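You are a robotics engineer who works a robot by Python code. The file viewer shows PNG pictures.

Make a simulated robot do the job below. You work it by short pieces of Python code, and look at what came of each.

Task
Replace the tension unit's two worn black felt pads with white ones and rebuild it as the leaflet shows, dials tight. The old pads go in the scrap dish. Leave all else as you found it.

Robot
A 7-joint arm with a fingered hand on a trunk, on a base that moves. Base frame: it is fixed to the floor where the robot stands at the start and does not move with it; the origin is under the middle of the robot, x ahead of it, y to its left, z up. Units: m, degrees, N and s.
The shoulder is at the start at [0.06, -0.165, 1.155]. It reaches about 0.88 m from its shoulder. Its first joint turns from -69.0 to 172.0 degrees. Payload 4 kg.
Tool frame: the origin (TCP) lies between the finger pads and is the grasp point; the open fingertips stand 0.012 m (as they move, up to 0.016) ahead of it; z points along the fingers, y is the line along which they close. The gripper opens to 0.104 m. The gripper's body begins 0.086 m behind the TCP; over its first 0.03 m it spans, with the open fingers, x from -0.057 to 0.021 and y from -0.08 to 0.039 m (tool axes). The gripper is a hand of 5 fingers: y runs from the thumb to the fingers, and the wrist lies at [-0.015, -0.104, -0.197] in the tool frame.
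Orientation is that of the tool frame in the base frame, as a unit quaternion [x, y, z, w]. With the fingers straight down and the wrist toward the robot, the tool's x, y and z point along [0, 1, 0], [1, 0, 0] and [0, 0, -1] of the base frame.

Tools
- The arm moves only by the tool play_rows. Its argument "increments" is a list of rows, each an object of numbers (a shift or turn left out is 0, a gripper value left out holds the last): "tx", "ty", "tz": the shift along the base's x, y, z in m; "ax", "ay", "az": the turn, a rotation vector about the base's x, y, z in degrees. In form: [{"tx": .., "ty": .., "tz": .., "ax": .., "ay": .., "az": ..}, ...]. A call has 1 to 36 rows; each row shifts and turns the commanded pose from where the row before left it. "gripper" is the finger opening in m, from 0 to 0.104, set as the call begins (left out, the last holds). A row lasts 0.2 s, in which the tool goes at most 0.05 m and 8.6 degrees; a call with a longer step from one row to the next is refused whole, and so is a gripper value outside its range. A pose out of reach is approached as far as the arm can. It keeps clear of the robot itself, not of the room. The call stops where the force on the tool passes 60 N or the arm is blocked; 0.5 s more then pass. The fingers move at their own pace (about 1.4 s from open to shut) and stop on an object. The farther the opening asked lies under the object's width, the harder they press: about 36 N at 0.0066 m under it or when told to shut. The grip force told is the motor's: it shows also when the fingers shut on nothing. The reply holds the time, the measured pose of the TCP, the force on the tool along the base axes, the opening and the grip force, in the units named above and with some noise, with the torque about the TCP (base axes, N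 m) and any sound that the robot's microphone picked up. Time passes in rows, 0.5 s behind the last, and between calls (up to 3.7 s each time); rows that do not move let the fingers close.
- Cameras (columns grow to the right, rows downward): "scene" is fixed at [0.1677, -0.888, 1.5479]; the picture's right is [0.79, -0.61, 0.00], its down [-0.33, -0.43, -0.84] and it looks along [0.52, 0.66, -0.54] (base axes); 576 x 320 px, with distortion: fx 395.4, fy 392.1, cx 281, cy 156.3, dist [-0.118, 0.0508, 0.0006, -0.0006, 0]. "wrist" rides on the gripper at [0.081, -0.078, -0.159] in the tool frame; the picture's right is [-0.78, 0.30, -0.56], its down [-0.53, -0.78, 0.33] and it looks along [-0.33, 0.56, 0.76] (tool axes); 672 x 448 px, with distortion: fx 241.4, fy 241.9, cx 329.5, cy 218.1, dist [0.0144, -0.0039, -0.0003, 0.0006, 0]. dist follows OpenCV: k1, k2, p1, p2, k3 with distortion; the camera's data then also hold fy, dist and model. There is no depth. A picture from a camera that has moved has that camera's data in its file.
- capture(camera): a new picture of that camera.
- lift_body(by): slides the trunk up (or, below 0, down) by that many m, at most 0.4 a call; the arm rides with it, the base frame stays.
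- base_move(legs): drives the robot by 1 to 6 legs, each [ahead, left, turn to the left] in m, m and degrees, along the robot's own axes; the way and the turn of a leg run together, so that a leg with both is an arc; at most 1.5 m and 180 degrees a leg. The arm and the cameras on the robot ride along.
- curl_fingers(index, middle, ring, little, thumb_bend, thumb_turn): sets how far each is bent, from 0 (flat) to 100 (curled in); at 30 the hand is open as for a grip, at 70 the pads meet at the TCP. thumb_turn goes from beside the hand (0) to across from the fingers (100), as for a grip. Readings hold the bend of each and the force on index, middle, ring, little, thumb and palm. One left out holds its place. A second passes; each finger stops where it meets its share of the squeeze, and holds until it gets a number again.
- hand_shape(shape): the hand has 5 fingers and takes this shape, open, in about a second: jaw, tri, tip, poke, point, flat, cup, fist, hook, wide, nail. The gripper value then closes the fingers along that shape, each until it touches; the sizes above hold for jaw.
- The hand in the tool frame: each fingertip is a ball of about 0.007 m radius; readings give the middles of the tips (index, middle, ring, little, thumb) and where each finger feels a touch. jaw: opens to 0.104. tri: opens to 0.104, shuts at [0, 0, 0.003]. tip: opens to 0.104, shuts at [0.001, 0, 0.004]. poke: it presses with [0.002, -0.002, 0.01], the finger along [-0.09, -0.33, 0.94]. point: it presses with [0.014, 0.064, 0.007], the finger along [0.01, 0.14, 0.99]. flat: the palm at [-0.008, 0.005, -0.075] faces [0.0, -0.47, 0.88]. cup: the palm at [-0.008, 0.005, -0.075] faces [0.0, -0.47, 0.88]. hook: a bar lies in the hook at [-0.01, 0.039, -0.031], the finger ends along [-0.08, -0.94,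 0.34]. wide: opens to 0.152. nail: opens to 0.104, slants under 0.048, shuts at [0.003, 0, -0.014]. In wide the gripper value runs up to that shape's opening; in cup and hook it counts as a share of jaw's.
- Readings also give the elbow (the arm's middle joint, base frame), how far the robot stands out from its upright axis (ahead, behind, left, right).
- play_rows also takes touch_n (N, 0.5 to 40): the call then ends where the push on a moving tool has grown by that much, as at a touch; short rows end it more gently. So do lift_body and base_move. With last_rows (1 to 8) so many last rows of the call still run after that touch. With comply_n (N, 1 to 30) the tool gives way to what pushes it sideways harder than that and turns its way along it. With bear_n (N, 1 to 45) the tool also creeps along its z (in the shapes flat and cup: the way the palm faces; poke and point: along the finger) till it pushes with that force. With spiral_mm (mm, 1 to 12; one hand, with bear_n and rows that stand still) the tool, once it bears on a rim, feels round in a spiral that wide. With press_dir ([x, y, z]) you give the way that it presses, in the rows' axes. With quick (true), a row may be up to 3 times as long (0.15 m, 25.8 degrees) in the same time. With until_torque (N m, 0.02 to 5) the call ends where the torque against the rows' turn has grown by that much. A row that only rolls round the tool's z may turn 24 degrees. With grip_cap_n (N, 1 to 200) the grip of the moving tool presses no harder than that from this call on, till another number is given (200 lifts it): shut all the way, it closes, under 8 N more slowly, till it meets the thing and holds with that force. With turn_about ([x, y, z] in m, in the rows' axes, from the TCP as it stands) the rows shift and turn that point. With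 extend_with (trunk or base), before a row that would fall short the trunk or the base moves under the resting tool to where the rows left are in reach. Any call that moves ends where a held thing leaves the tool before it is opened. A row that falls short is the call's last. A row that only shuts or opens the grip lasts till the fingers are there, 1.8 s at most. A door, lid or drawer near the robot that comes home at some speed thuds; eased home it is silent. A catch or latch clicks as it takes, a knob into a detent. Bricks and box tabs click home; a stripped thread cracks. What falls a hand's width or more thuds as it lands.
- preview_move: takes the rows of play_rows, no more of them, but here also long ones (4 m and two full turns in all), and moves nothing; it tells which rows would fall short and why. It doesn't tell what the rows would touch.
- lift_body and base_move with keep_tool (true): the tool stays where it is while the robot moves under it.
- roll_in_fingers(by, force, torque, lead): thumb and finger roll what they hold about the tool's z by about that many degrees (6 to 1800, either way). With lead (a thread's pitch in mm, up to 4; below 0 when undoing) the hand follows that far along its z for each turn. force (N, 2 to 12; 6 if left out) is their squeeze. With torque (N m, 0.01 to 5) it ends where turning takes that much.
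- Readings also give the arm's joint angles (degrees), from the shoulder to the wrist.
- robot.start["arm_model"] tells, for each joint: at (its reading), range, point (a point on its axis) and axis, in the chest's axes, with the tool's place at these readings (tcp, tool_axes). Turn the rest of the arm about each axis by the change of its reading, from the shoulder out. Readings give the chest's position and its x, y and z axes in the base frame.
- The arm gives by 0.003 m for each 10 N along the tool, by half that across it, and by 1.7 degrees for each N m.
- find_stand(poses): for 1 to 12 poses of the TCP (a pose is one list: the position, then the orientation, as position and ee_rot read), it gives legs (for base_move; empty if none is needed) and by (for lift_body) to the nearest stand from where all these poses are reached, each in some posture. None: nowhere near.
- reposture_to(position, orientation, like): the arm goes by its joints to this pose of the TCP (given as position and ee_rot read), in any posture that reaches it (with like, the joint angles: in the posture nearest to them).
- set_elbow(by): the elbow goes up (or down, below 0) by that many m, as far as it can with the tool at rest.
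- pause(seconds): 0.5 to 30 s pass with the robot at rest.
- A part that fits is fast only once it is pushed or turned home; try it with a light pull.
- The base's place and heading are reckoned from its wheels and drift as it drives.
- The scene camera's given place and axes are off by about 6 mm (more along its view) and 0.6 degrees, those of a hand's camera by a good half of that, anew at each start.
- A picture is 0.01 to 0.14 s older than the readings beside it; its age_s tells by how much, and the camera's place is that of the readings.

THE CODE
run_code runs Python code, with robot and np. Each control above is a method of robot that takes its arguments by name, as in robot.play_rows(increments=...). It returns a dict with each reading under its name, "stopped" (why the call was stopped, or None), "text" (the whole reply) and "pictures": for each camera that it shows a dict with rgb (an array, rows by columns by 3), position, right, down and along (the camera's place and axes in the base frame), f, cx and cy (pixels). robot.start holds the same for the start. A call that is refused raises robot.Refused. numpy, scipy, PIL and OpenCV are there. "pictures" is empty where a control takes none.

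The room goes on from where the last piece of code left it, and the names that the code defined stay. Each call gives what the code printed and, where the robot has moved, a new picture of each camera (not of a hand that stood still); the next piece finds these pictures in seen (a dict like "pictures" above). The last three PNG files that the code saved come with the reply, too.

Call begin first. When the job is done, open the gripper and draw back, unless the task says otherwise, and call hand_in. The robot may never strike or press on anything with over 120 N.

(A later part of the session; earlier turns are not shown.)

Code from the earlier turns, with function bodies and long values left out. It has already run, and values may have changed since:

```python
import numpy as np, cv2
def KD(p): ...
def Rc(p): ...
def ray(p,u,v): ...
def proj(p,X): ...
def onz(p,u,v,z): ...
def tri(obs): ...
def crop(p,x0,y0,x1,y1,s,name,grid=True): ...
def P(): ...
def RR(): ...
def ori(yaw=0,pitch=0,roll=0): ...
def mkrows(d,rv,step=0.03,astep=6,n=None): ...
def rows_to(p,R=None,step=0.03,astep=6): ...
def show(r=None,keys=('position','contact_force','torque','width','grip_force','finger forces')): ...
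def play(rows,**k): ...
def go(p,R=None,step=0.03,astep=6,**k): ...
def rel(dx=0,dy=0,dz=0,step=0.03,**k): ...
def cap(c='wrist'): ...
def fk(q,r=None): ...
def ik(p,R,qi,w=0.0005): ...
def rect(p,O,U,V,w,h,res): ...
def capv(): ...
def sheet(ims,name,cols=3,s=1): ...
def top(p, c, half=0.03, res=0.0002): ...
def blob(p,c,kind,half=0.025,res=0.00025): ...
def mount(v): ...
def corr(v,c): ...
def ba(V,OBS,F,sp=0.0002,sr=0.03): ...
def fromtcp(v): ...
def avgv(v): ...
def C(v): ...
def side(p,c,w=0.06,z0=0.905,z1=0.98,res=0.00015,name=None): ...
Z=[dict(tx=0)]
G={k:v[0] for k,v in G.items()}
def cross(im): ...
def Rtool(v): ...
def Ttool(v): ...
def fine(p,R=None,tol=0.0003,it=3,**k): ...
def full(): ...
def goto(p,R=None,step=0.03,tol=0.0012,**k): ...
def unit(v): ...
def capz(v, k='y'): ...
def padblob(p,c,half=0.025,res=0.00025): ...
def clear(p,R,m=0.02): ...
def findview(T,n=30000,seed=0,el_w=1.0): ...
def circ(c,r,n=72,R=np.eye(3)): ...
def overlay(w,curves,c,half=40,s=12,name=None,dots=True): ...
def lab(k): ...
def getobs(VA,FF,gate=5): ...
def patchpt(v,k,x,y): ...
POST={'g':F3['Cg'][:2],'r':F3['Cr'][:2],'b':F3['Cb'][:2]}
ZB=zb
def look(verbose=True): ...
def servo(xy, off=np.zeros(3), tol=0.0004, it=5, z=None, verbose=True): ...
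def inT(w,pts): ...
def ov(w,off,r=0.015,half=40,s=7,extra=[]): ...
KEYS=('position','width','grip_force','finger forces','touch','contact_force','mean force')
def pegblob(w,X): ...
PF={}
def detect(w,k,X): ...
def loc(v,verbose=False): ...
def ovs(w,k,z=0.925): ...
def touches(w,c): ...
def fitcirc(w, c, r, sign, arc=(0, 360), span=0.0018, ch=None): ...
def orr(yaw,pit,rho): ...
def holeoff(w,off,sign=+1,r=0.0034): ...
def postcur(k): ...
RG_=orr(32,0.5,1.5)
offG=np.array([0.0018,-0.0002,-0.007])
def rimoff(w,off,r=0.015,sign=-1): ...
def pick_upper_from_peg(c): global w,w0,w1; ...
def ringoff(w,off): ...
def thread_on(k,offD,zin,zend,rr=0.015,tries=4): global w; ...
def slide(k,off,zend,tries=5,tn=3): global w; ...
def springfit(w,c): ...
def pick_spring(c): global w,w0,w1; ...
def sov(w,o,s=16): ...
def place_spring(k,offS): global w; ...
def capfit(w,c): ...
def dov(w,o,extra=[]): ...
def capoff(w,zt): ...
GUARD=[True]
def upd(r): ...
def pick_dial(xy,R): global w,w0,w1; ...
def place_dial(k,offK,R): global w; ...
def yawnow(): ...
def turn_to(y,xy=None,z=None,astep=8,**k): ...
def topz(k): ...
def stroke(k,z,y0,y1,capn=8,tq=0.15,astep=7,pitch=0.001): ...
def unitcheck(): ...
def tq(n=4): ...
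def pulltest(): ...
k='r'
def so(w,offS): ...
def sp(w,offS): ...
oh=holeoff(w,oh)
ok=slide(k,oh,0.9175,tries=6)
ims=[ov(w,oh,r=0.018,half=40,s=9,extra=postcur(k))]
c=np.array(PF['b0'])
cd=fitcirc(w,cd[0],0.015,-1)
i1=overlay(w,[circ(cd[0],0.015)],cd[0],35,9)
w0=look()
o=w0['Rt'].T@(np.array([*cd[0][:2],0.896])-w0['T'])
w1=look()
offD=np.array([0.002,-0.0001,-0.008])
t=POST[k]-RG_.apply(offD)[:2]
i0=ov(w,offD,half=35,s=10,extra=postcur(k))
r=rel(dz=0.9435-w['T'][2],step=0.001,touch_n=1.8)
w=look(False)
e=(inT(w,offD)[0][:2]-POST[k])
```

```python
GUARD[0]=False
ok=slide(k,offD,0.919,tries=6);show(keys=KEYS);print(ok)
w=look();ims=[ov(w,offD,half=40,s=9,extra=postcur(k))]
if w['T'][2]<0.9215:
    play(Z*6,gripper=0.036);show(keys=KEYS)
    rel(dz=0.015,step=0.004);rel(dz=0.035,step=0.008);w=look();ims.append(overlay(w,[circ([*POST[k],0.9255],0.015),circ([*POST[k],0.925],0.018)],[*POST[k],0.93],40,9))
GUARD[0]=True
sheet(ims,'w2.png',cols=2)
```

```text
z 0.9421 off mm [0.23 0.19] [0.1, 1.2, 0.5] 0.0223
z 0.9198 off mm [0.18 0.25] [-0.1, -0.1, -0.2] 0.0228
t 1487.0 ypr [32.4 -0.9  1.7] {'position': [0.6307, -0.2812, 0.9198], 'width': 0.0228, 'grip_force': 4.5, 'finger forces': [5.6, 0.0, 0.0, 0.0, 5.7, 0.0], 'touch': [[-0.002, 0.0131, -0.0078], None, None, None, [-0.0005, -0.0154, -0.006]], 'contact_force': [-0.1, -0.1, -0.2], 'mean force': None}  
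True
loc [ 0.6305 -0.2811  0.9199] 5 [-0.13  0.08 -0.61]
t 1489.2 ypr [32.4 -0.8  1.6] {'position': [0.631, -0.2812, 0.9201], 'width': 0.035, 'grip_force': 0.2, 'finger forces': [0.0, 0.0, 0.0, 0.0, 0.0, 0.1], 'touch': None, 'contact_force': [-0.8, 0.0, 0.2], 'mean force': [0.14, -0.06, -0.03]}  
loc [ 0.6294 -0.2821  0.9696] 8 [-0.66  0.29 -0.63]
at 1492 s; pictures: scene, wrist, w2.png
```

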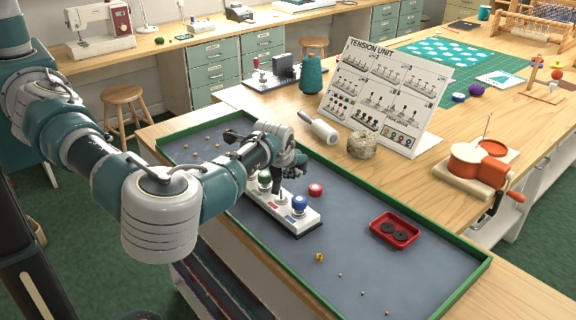

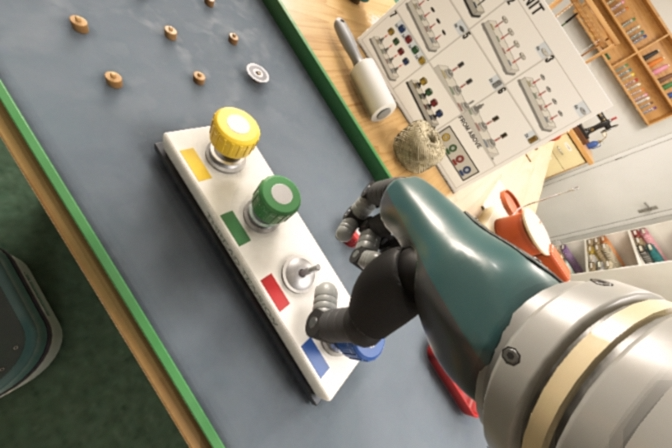

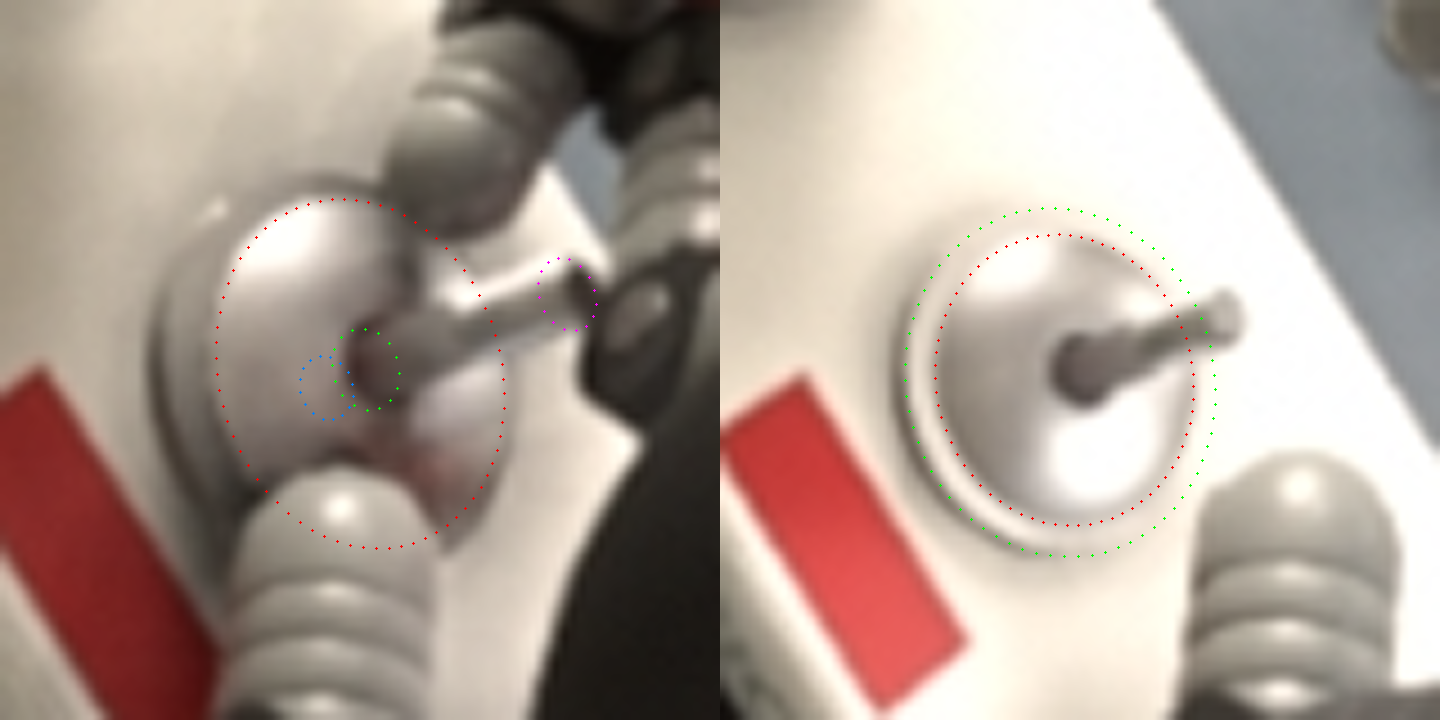

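```python
rel(dz=0.035,step=0.015)
c=np.array(PF['c0'])
go([0.70,-0.12,1.0],RG_,step=0.03)
o,ims=pick_upper_from_peg(c)
play(Z*3);w=look();offD=ringoff(w,o);ims.append(ov(w,offD,half=35,s=8));show(keys=KEYS)
sheet(ims[1:],'w2.png',cols=2)
```

```text
loc [ 0.7414 -0.0285  0.9122] 7 [-0.21 -0.2  -0.43]
(array([ 0.7397, -0.0279,  0.899 ]), np.float64(0.015027304760013068), 61) [ 0.741  -0.0278  0.8925]
t 1500.1 ypr [31.9 -0.3  1.3] {'position': [0.7423, -0.0296, 0.8944], 'width': 0.0345, 'grip_force': 0.2, 'finger forces': [0.0, 0.0, 0.0, 0.0, 0.0, 0.0], 'touch': None, 'contact_force': [0.1, 0.5, 0.1], 'mean force': None}  
  err mm [-0.44  0.63 -4.49] 7
  err mm [ 0.15  0.19 -0.34] 7
Traceback (most recent call last):
  File "code162", line 4, in <module>
    o,ims=pick_upper_from_peg(c)
          ~~~~~~~~~~~~~~~~~~~^^^
  File "code99", line 15, in pick_upper_from_peg
    r=play(Z*10,gripper=0.0,grip_cap_n=4);show(keys=KEYS+('fingertips',))
  File "code4", line 26, in play
    r=upd(robot.play_rows(increments=rows[i:i+36],**k))
  File "code111", line 7, in upd
    if GUARD[0] and ((r['stopped'] and 'left the tool' in r['stopped']) or any('thud' in x or 'crack' in x for x in h)): raise RuntimeError('lost: '+r['text'])
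                                                                                                                         ^^^^^^^^^^^^^^^^^^^^^^^^^^^^^^^^^^^^^^
RuntimeError: lost: time_s: 1502.2
position: [0.7415, -0.0292, 0.891]
ee_rot: [0.485, 0.874, 0.008, -0.009]
contact_force: [4.2, 2.1, 0.1]
mean force: [0.74, 0.19, 0.3]
torque: [0.02, 0.02, 0.0]
width: 0.0215
grip_force: 4.1
shape: nail
bend: [72.0, 98.0, 99.0, 100.0, 50.0, 100.0]
finger forces: [3.4, 0.0, 0.1, 0.0, 0.0, 0.1]
fingertips: [[0.0018, 0.0176, -0.0131], [-0.0078, -0.0036, -0.0539], [-0.0256, -0.0059, -0.0606], [-0.0366, -0.0071, -0.0671], [0.0022, -0.0189, -0.0154]]
touch: [[-0.0017, 0.0129, -0.0078], -, -, -, -]
joint angles: [66.2, 36.7, -84.1, 91.7, 52.6, -48.3, 32.2]
elbow: [0.4669, -0.3525, 1.1419]
joints allow a turn about the tool's z of: [160.0, -110.0]
trunk travel left (down, up): [-0.748, 0.162]
robot x, y, heading: [0.1413, -0.001, 0.9]
stands out: [0.654, 0.24, 0.24, 0.425]
chest position: [0.1465, -0.0026, 1.2525]
chest axes: [[1.0, 0.0089, -0.0035], [-0.0089, 1.0, 0.002], [0.0035, -0.0019, 1.0]]
stopped in row 3: the held thing left the tool; the commanded pose is now the measured one
at 1502 s; pictures: scene, wrist
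```

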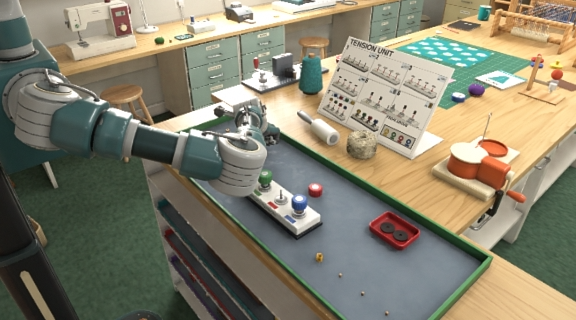

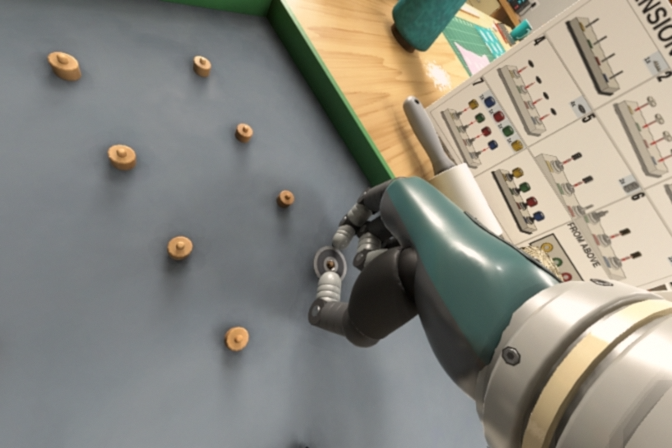

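```python
GUARD[0]=False
play(Z*6,gripper=0.036);show(keys=KEYS)
w=look();cd=fitcirc(w,[*c[:2],0.899],0.015,-1);cd=fitcirc(w,cd[0],0.015,-1);print(cd)
i0=overlay(w,[circ(cd[0],0.015)],cd[0],35,9)
w=servo(cd[0][:2],offG,tol=0.0005,z=0.8892,it=8)
r=play(Z*10,gripper=0.0,grip_cap_n=4.5);show(keys=KEYS+('fingertips',))
w0=look();touches(w0,cd[0]);o=w0['Rt'].T@(np.array([*cd[0][:2],0.899])-w0['T']);print(o)
GUARD[0]=True
sheet([i0,ov(w0,o,half=35,s=9)],'w2.png',cols=2)
```

```text
t 1506.2 ypr [31.9 -0.3  1.3] {'position': [0.741, -0.0276, 0.8915], 'width': 0.0359, 'grip_force': 0.1, 'finger forces': [0.0, 0.1, 0.0, 0.0, 0.0, 0.0], 'touch': None, 'contact_force': [0.7, 0.7, -0.6], 'mean force': [0.44, 0.3, -0.13]}  
loc [ 0.7413 -0.0291  0.891 ] 4 [0.28 1.34 0.21]
(array([ 0.7397, -0.0285,  0.899 ]), np.float64(0.01497042186699965), 64)
  err mm [-0.49 -0.61 -1.8 ] 4
  err mm [ 0.27 -0.56 -0.46] 7
  err mm [-0.87  0.19  0.45] 7
  err mm [-0.34 -0.    0.07] 7
t 1510.4 ypr [31.9 -0.3  1.3] {'position': [0.741, -0.0296, 0.8895], 'width': 0.0223, 'grip_force': 3.8, 'finger forces': [7.2, 0.1, 0.0, 0.1, 6.9, 0.0], 'touch': [[0.0015, 0.0136, -0.0073], None, None, None, [0.0031, -0.0152, -0.0089]], 'contact_force': [-0.3, -1.0, 2.3], 'mean force': [0.28, -0.22, 1.2], 'fingertips': [[0.0015, 0.0178, -0.0127], [-0.0077, -0.0036, -0.0559], [-0.0248, -0.0061, -0.0635], [-0.0363, -0.0069, -0.0684], [0.0029, -0.0199, -0.0157]]}  
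loc [ 0.7407 -0.0296  0.8894] 7 [-0.36 -0.23 -0.3 ]
  touch i r 13.8 z 0.8968
  touch t r 15.1 z 0.8983
[ 0.0017 -0.0002 -0.0096]
at 1510 s; pictures: scene, wrist, w2.png
```

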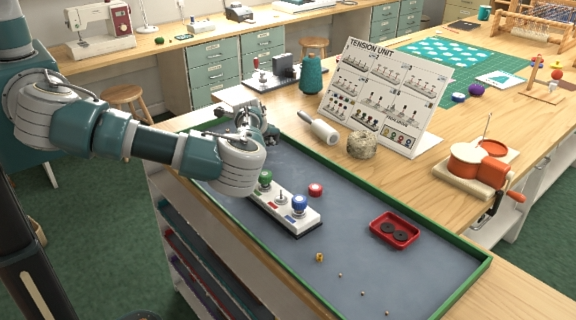

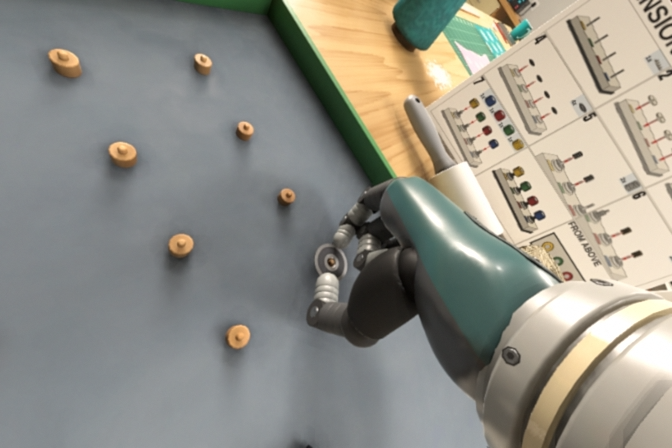

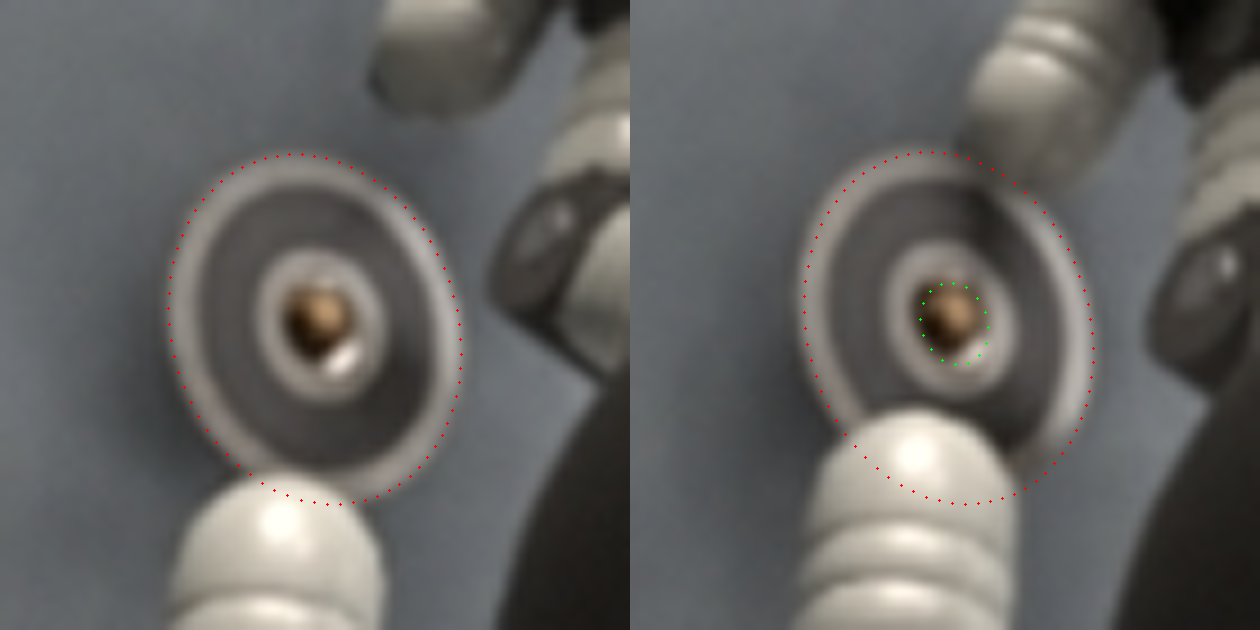

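```python
r=play([dict(tz=0.002)]*6+Z*5);show(keys=KEYS)
w=look();offD=ringoff(w,np.array([o[0],o[1],-0.009]));ims=[ov(w,offD,half=35,s=9)]
assert r['width']>0.018
rel(dz=0.095,step=0.01)
t=POST[k]-RG_.apply(offD)[:2]
go([0.70,-0.2,0.996],RG_,step=0.015);play(Z);w=look();offD=ringoff(w,offD)
t=POST[k]-RG_.apply(offD)[:2]
go([*t,0.996],RG_,step=0.015);goto([*t,0.963],RG_,step=0.008);show(keys=KEYS)
w=servo(POST[k],offD,tol=0.0004,z=0.956,it=10)
ims.append(ov(w,offD,half=35,s=9,extra=postcur(k)));ringoff(w,offD)
sheet(ims,'w2.png',cols=2)
```

```text
t 1512.7 ypr [31.9 -0.3  1.3] {'position': [0.7416, -0.0306, 0.9014], 'width': 0.0207, 'grip_force': 4.7, 'finger forces': [7.7, 0.0, 0.1, 0.0, 7.4, 0.1], 'touch': [[0.0, 0.013, -0.0069], None, None, None, [0.003, -0.0149, -0.0081]], 'contact_force': [-0.7, 0.3, -0.2], 'mean force': [0.04, 0.01, 0.2]}  
loc [ 0.7407 -0.0303  0.901 ] 7 [-0.49  0.2   0.01]
ring [ 0.0015 -0.0002 -0.009 ] 0.0125 67 [ 0.0015 -0.0001 -0.009 ] 0.0066 72
loc [ 0.7009 -0.2012  0.995 ] 10 [ 0.57  0.8  -0.67]
ring [ 0.0017 -0.0006 -0.009 ] 0.0126 67 [ 0.0017 -0.0006 -0.009 ] 0.0067 72
t 1523.1 ypr [32.1 -0.7  1.6] {'position': [0.6313, -0.2807, 0.9621], 'width': 0.0208, 'grip_force': 4.3, 'finger forces': [9.0, 0.0, 0.1, 0.1, 8.9, 0.0], 'touch': [[-0.0002, 0.0127, -0.009], None, None, None, [0.0031, -0.0151, -0.0081]], 'contact_force': [-0.2, 0.3, -0.4], 'mean force': None}  
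  err mm [ 0.28 -0.15 -6.84] 8
  err mm [-0.05 -1.05  0.39] 8
  err mm [ 0.48 -0.22  0.69] 8
  err mm [-0.31  0.25  0.05] 8
  err mm [-0.09  0.35 -1.19] 8
  err mm [-0.08  0.59 -0.17] 8
  err mm [ 0.04  0.65 -0.14] 8
  err mm [ 0.05  0.   -0.55] 7
  err mm [-0.14 -0.27  1.12] 8
  err mm [ 0.18 -0.27 -0.35] 8
ring [ 0.002  -0.0002 -0.009 ] 0.0125 65 [ 0.002  -0.0001 -0.009 ] 0.0067 72
at 1529 s; pictures: scene, wrist, w2.png
```

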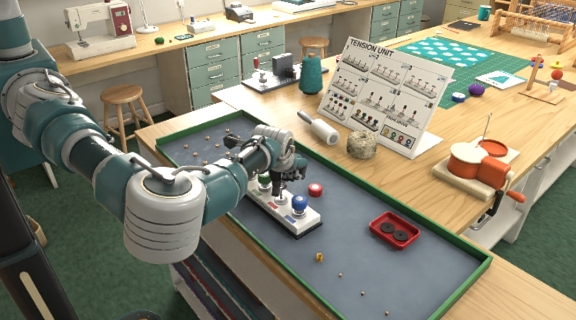

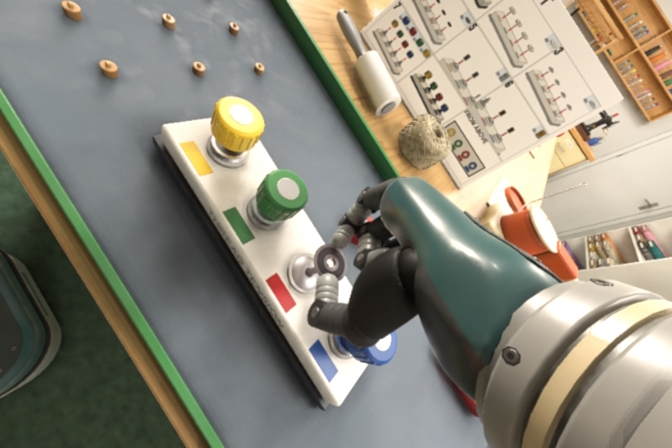

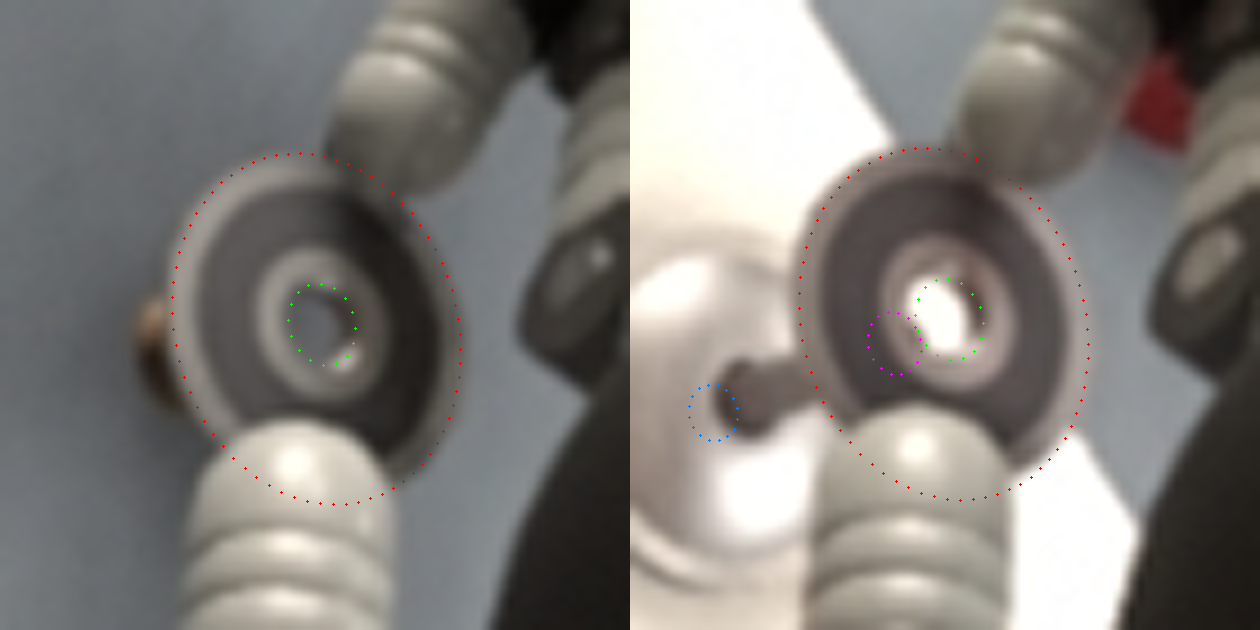

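```python
offD=ringoff(w,offD)
e=inT(w,offD)[0][:2]-POST[k];print(e*1000)
for i in range(5):
    r=rel(dz=0.944-w['T'][2],step=0.001,touch_n=1.9)
    w=look(False);e=(inT(w,offD)[0][:2]-POST[k]);print('z',w['T'][2].round(4),'off mm',(e*1000).round(2),r['contact_force'],r['width'],r['stopped'])
    if not r['stopped']: break
    play([dict(tx=float(-0.8*e[0]),ty=float(-0.8*e[1]))]+Z*2);w=look(False)
sheet([ov(w,offD,half=35,s=10,extra=postcur(k))],'w2.png',cols=1)
```

```text
ring [ 0.002  -0.0002 -0.009 ] 0.0125 65 [ 0.002  -0.0001 -0.009 ] 0.0067 72
[0.0396 0.7779]
z 0.9514 off mm [-0.37  1.38] [-1.0, 0.0, 0.3] 0.0211 stopped in row 7: the force on the tool changed by as much as was asked; the commanded pose now lies on the row's line, as far along as the tool got
z 0.9441 off mm [0.45 0.32] [-0.4, 0.0, 1.0] 0.021 None
at 1534 s; pictures: scene, wrist, w2.png
```

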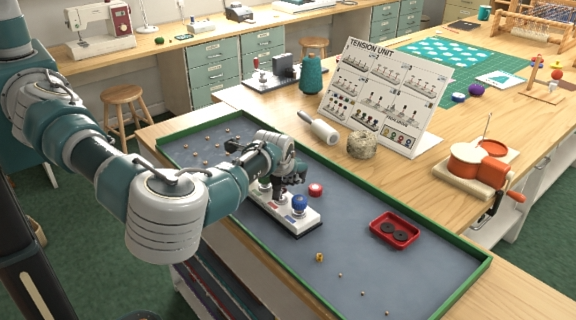

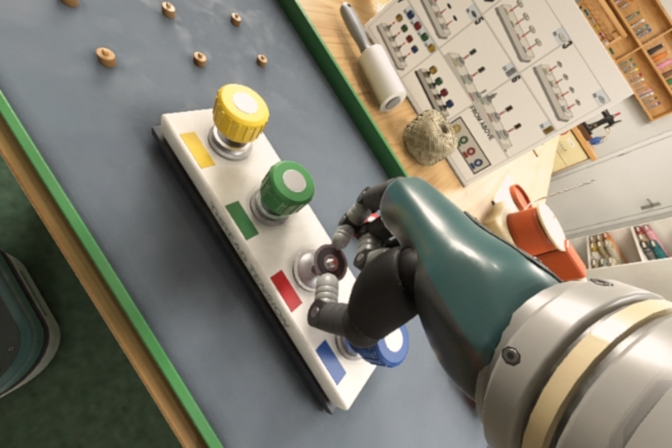

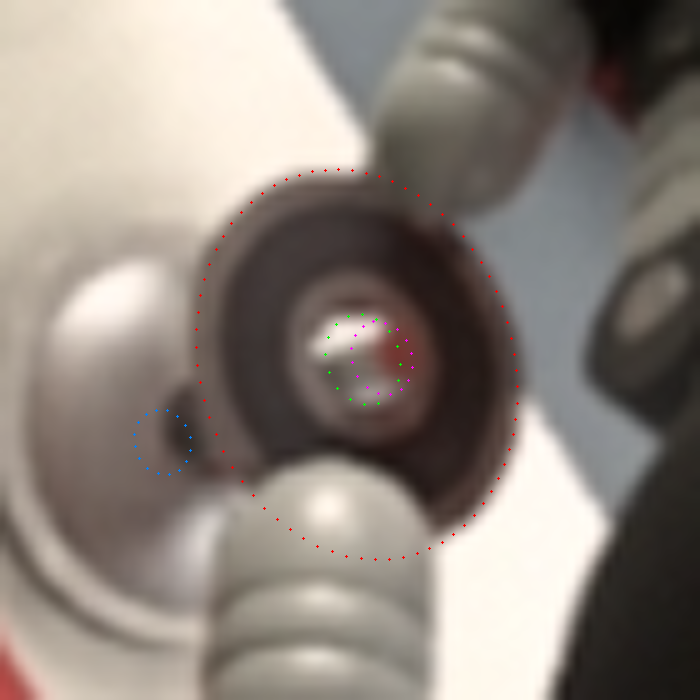

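```python
GUARD[0]=False
ok=slide(k,offD,0.9243,tries=6);show(keys=KEYS);print(ok)
w=look();ims=[ov(w,offD,half=40,s=9,extra=postcur(k))]
if w['T'][2]<0.9265:
    play(Z*6,gripper=0.036);show(keys=KEYS)
    rel(dz=0.015,step=0.004);rel(dz=0.032,step=0.008);w=look();ims.append(overlay(w,[circ([*POST[k],0.932],0.015),circ([*POST[k],0.925],0.018)],[*POST[k],0.93],40,9))
GUARD[0]=True
sheet(ims,'w2.png',cols=2)
```

```text
z 0.9442 off mm [0.44 0.32] [-0.4, 0.0, 1.0] 0.021
z 0.9247 off mm [0.   0.05] [0.2, -0.4, 0.2] 0.0218
t 1536.1 ypr [32.  -0.7  1.6] {'position': [0.6313, -0.2802, 0.9247], 'width': 0.0218, 'grip_force': 4.3, 'finger forces': [9.1, 0.0, 0.0, 0.1, 9.5, 0.0], 'touch': [[0.0016, 0.0134, -0.0079], None, None, None, [0.0038, -0.0156, -0.0084]], 'contact_force': [0.2, -0.4, 0.2], 'mean force': None}  
True
loc [ 0.6303 -0.2813  0.9247] 6 [ 0.13  0.72 -0.41]
t 1538.3 ypr [32.  -0.7  1.6] {'position': [0.6311, -0.2803, 0.9248], 'width': 0.0362, 'grip_force': 0.1, 'finger forces': [0.0, 0.0, 0.1, 0.0, 0.0, 0.1], 'touch': None, 'contact_force': [0.3, -0.2, 0.5], 'mean force': [0.01, 0.11, -0.19]}  
loc [ 0.6301 -0.2809  0.9711] 9 [ 0.31  0.02 -0.59]
at 1541 s; pictures: scene, wrist, w2.png
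```

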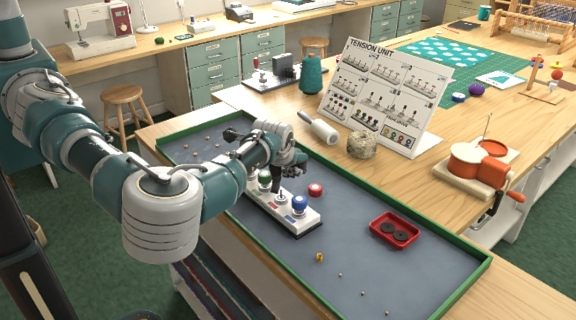

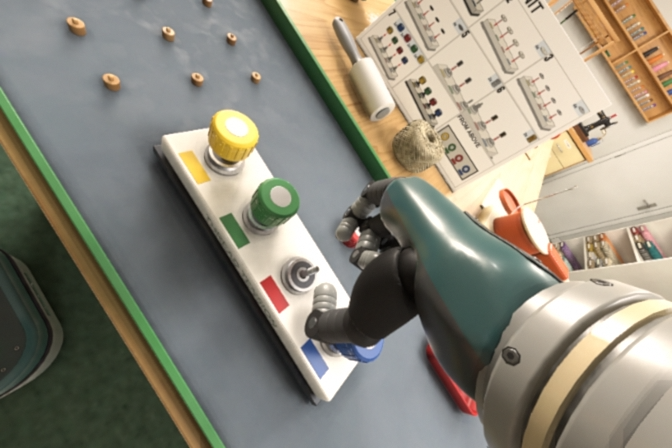

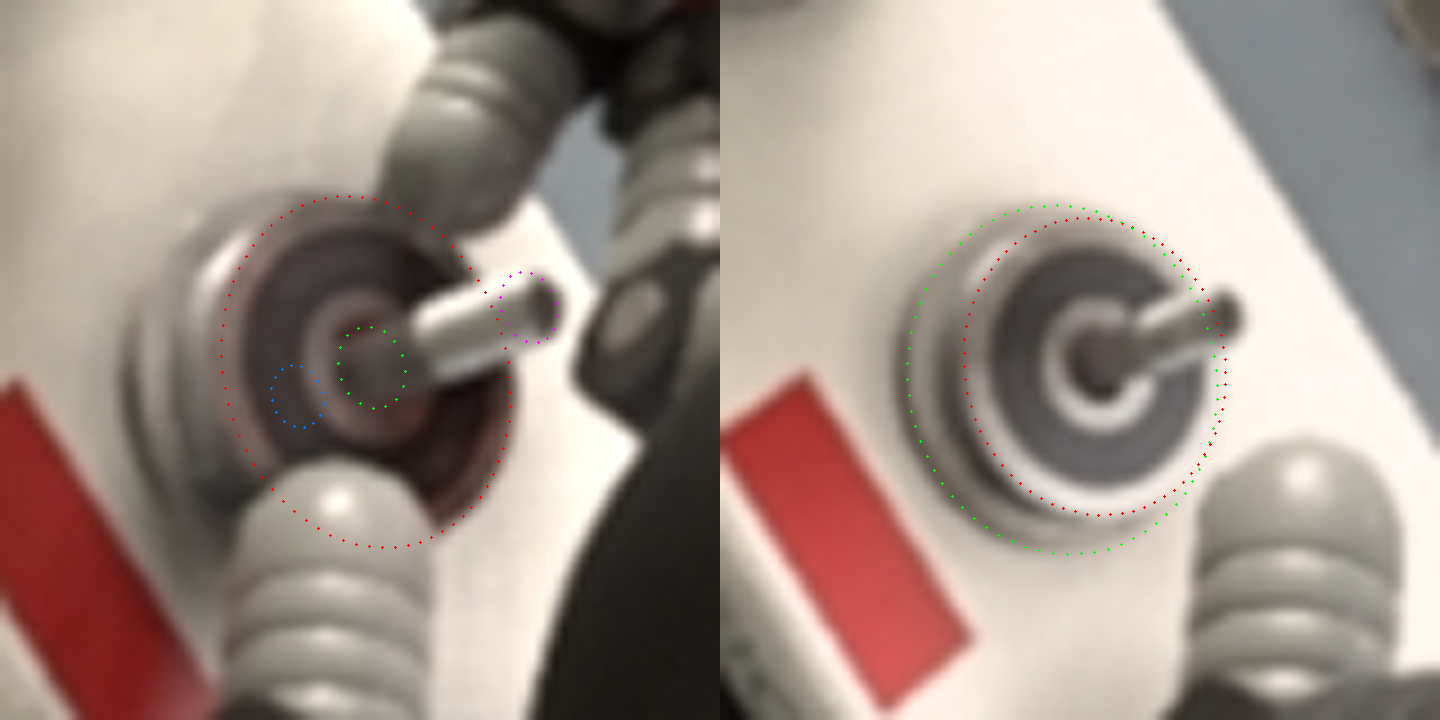

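```python
rel(dz=0.055,step=0.02)
upd(robot.hand_shape(shape='tip'));play(Z*4,gripper=0.028)
o2=pick_spring(np.array(G['s0']))
```

```text
loc [ 0.5963 -0.4616  0.9255] 2 [-0.83  0.09 -0.77]
spring top [ 0.5938 -0.4628  0.903 ] 0.0049 72
t 1551.8 ypr [20.2  0.1 -0.1] {'position': [0.5966, -0.4631, 0.903], 'width': 0.0254, 'grip_force': 0.0, 'finger forces': [0.0, 0.0, 0.0, 0.1, 0.0, 0.0], 'touch': None, 'contact_force': [-0.3, 0.3, 0.1], 'mean force': None}  
  err mm [-2.07 -0.88 -2.85] 2
  err mm [-0.51  0.71 -0.71] 2
  err mm [-0.67 -0.36  0.63] 2
  err mm [-0.09  0.11 -0.27] 1
t 1556.2 ypr [20.2  0.1 -0.2] {'position': [0.594, -0.463, 0.8995], 'width': 0.0076, 'grip_force': 3.6, 'finger forces': [4.5, 0.0, 0.1, 0.0, 3.7, 0.0], 'touch': [[0.0014, 0.0051, 0.0049], None, None, None, [-0.0004, -0.007, 0.0028]], 'contact_force': [1.1, 0.9, 0.0], 'mean force': [0.38, 0.16, -0.06]}  
loc [ 0.5943 -0.463   0.9002] 1 [ 0.08 -1.09 -0.29]
[ 0.0004 -0.0004 -0.0028]
t 1558.0 ypr [20.2  0.1 -0.2] {'position': [0.5948, -0.4625, 0.9249], 'width': 0.0077, 'grip_force': 3.9, 'finger forces': [4.1, 0.0, 0.0, 0.1, 4.0, 0.1], 'touch': [[0.001, 0.0051, 0.0042], None, None, None, [0.0004, -0.0071, 0.0026]], 'contact_force': [0.4, 0.0, 1.0], 'mean force': None}  
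loc [ 0.5936 -0.4632  0.925 ] 2 [-0.61  0.2  -0.35]
spring top [ 0.5922 -0.4623  0.9278] 0.0045 62
[ 0.0013 -0.0011 -0.0028]
at 1558 s; pictures: scene, wrist, w2.png
```

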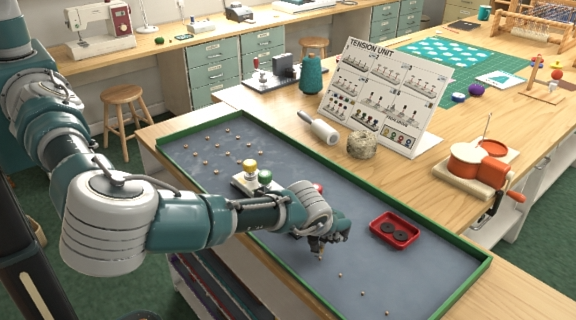

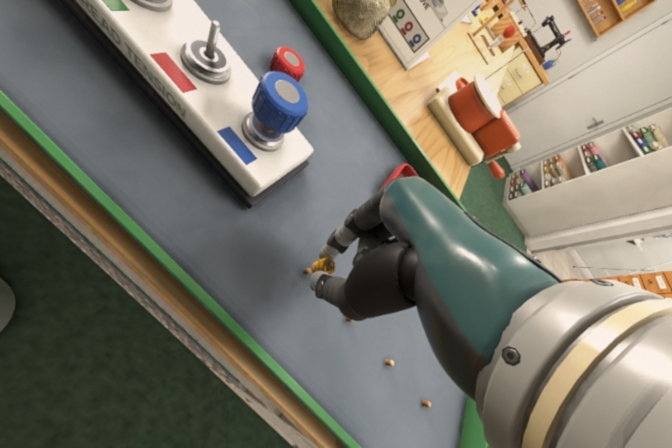

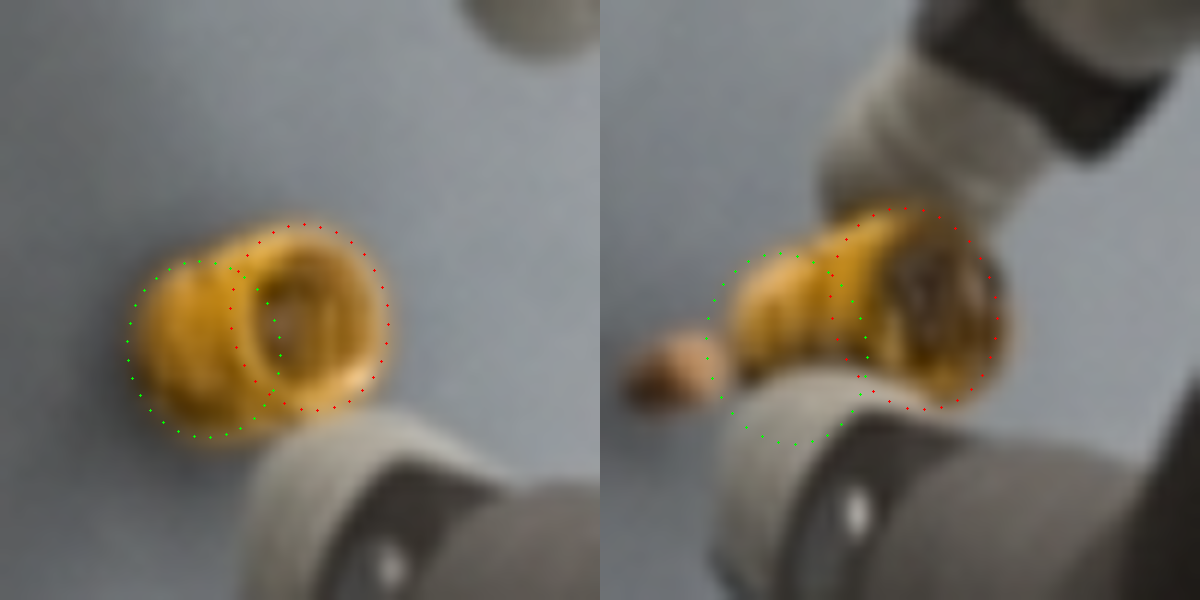

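```python
offS=np.array([0.0002,0.0002,0.0132])
place_spring('r',offS)
```

```text
err mm [ 0.92 -0.17 -1.15] 8
  err mm [-0.63  0.59  0.25] 8
  err mm [-0.68  0.32 -0.05] 8
  err mm [-0.21  0.16 -1.35] 8
  err mm [-0.55  0.18 -0.59] 8
  err mm [-0.38  0.09 -0.53] 8
  err mm [0.14 0.35 0.48] 8
t 1570.7 ypr [20.1 -0.1  0.3] {'position': [0.6285, -0.2796, 0.9618], 'width': 0.0068, 'grip_force': 3.8, 'finger forces': [4.1, 0.1, 0.0, 0.1, 4.0, 0.0], 'touch': [[0.0006, 0.0052, 0.0045], None, None, None, [0.0013, -0.007, 0.0027]], 'contact_force': [0.0, -0.7, -0.3], 'mean force': None}  
loc [ 0.6288 -0.2801  0.9612] 6 [-0.31  0.6   0.05]
t 1573.8 ypr [20.  -0.1  0.2] {'position': [0.6296, -0.2794, 0.9447], 'width': 0.0056, 'grip_force': 4.5, 'finger forces': [3.1, 0.0, 0.0, 0.0, 3.2, 0.0], 'touch': [[0.001, 0.0054, 0.0044], None, None, None, [0.001, -0.0072, 0.002]], 'contact_force': [-0.2, 0.8, -0.8], 'mean force': None} STOP: stopped in row 12: the force on the tool changed by as much as was asked; the commanded pose now lies on the row's line, as far along as the tool got
loc [ 0.629  -0.2804  0.9447] 6 [ 0.23  0.95 -0.34]
at 1574 s; pictures: scene, wrist, w2.png
```

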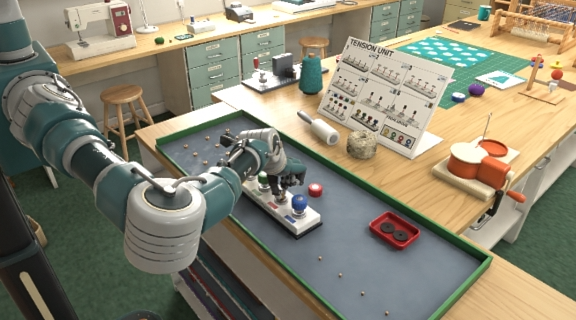

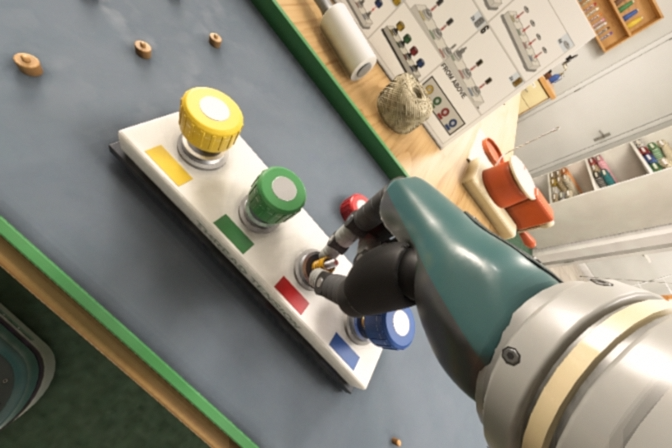

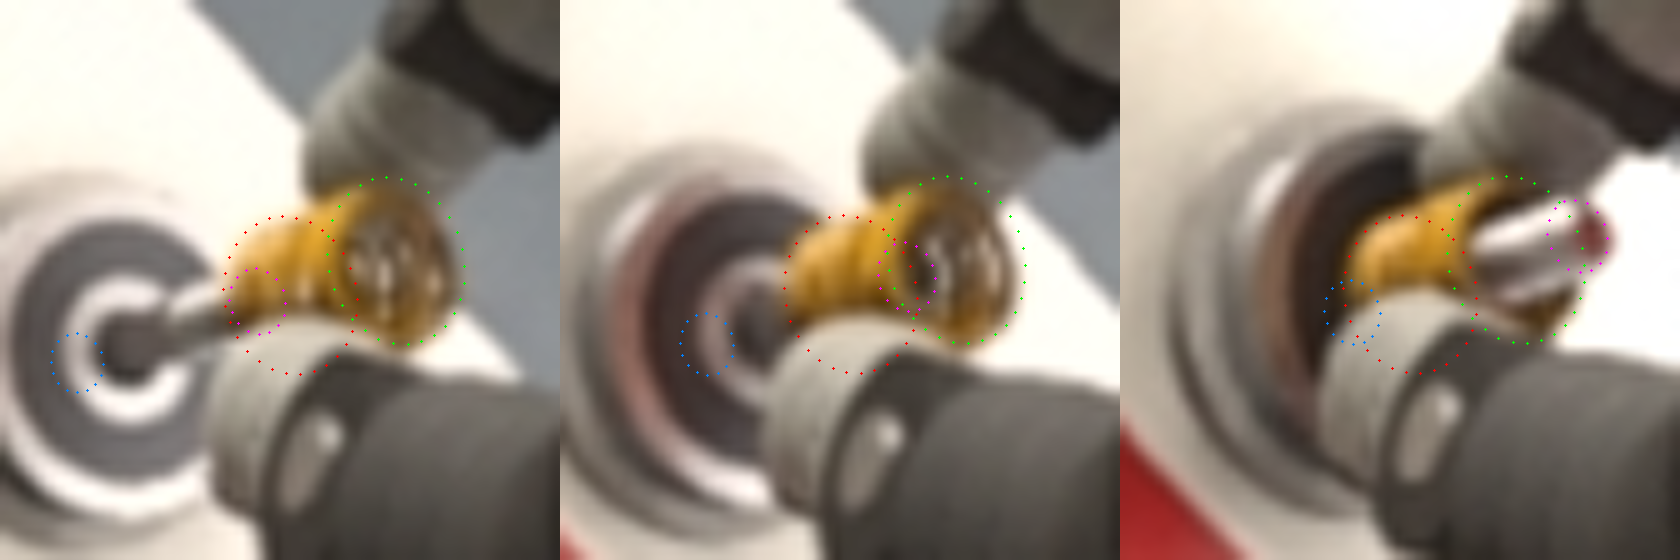

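```python
GUARD[0]=False
play(Z*6,gripper=0.03);GUARD[0]=True
rel(dz=0.03,step=0.006);w=look()
i0=overlay(w,[circ([*POST[k],0.948],0.0066,30),circ([*POST[k],0.932],0.015)]+postcur(k),[*POST[k],0.94],35,10)
rel(dz=0.045,step=0.02)
go([0.745,-0.28,1.02],ori(30),step=0.03)
upd(robot.hand_shape(shape='tri'));play(Z*5,gripper=0.054)
R30=ori(30)
offK=pick_dial(np.array([0.7447,-0.2798]),R30)
sheet([i0,dov(w,offK,[])],'w2.png',cols=2)
```

```text
loc [ 0.6293 -0.2808  0.9745] 8 [ 0.29 -0.16 -0.44]
loc [ 0.7451 -0.2797  0.9334] 1 [ 0.   -1.12 -0.39]
cap [ 0.7436 -0.2787  0.9107] 245
t 1589.4 ypr [29.6 -0.2 -0. ] {'position': [0.7419, -0.2787, 0.905], 'width': 0.0542, 'grip_force': 0.0, 'finger forces': [0.1, 0.0, 0.1, 0.0, 0.1, 0.0], 'touch': None, 'contact_force': [-0.5, 0.4, -0.4], 'mean force': None}  
  err mm [ 1.06  0.24 -3.31] 0
  err mm [-0.97 -0.64  0.4 ] 0
  err mm [-0.83 -0.56  0.44] 0
  err mm [-0.19 -0.41 -0.23] 0
t 1593.8 ypr [29.7 -0.2 -0. ] {'position': [0.7431, -0.2777, 0.9018], 'width': 0.028, 'grip_force': 8.0, 'finger forces': [4.0, 3.5, 0.1, 0.1, 7.5, 0.1], 'touch': [[0.0068, 0.016, 0.0033], [-0.0066, 0.0162, 0.0023], None, None, [0.0016, -0.0178, 0.0016]], 'contact_force': [-0.3, 0.4, 0.3], 'mean force': [0.1, -0.11, -0.07]}  
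loc [ 0.7434 -0.2784  0.9018] 0 [0. 0. 0.]
cap [ 0.7437 -0.2782  0.9107] 259
t 1594.8 ypr [29.7 -0.2 -0. ] {'position': [0.7425, -0.2787, 0.9128], 'width': 0.028, 'grip_force': 8.2, 'finger forces': [4.1, 3.4, 0.1, 0.1, 7.5, 0.0], 'touch': [[0.0067, 0.0155, 0.0043], [-0.0061, 0.0155, 0.0032], None, None, [0.0006, -0.018, 0.0022]], 'contact_force': [0.3, 0.6, -0.6], 'mean force': None}  
loc [ 0.743  -0.2792  0.9134] 0 [0. 0. 0.]
cap [ 0.7433 -0.2788  0.9223] 262
[ 0.0001  0.0005 -0.0089]
loc [ 0.7431 -0.2791  0.9135] 0 [0. 0. 0.]
cap [ 0.7435 -0.2787  0.9224] 262
[ 0.0001  0.0005 -0.0089]
at 1597 s; pictures: scene, wrist, w2.png
```

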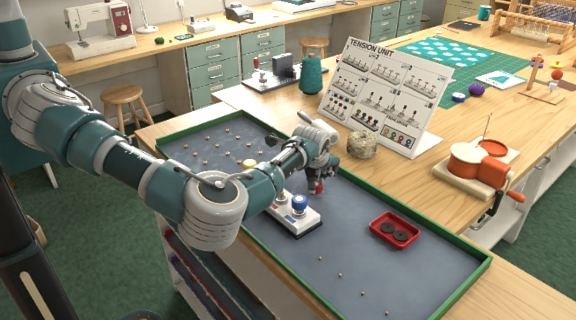

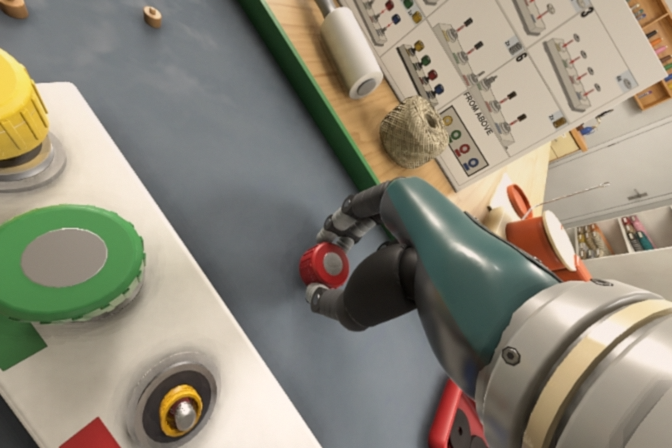

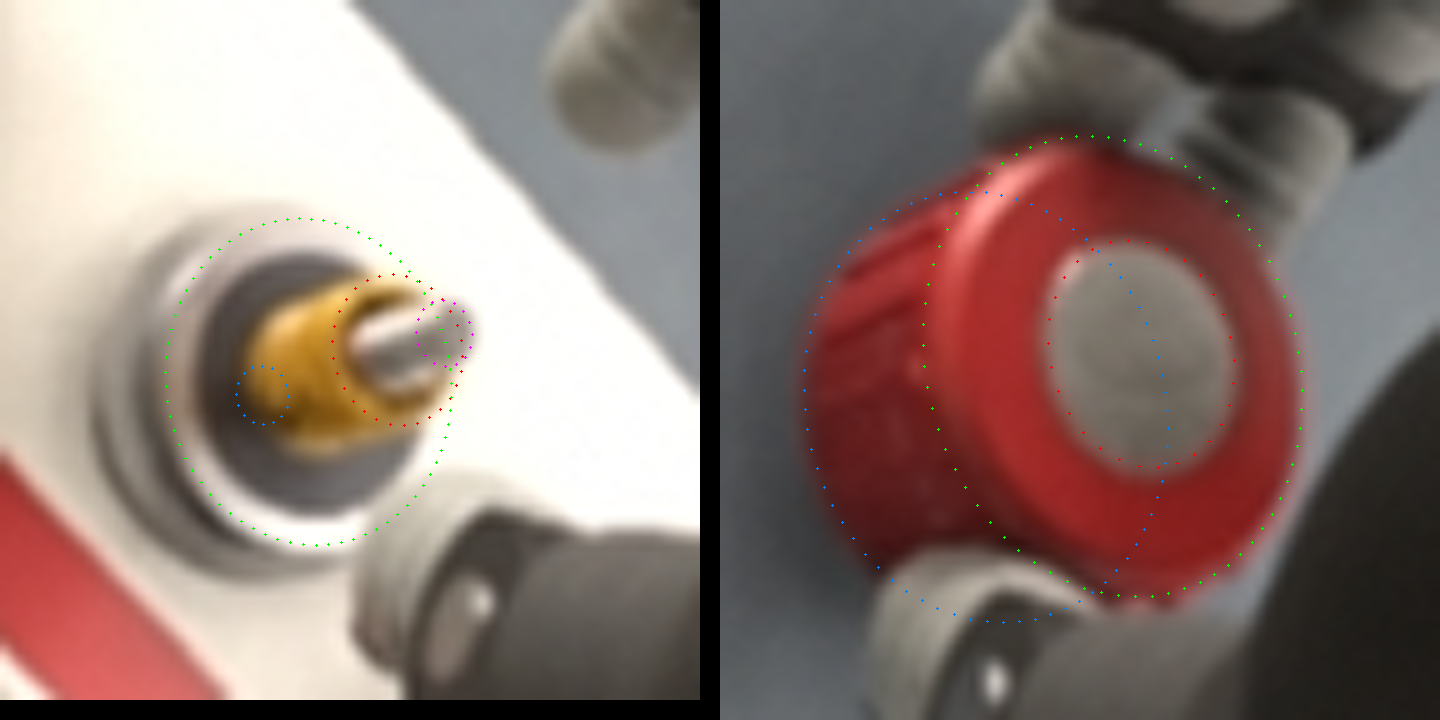

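```python
offK=place_dial('r',offK,R30)
```

```text
loc [ 0.6291 -0.2806  0.9782] 9 [ 0.43 -0.05 -0.15]
cap [ 0.6293 -0.2806  0.9871] 275
[-0.0002  0.0002 -0.0089]
  err mm [-0.13  0.61 -1.23] 9
  err mm [-0.05 -0.03 -0.82] 9
  err mm [ 0.33 -0.21  0.22] 7
t 1608.0 ypr [30.1 -0.4 -0. ] {'position': [0.6289, -0.2806, 0.9669], 'width': 0.0283, 'grip_force': 8.1, 'finger forces': [4.9, 4.7, 0.0, 0.0, 6.7, 0.0], 'touch': [[0.006, 0.0159, 0.0042], [-0.0064, 0.0161, 0.003], None, None, [0.0013, -0.0188, 0.0015]], 'contact_force': [4.2, 0.1, -1.9], 'mean force': None} STOP: stopped in row 14: the force on the tool changed by as much as was asked; the commanded pose now lies on the row's line, as far along as the tool got
loc [ 0.6281 -0.28    0.9664] 8 [-0.11 -0.09 -0.82]
cap [ 0.6286 -0.2799  0.9753] 272
top [ 0.6284 -0.2801  0.9753] [-0.85   -0.0402] [-0.0002  0.0005 -0.0089]
at 1608 s; pictures: scene, wrist, w2.png
```

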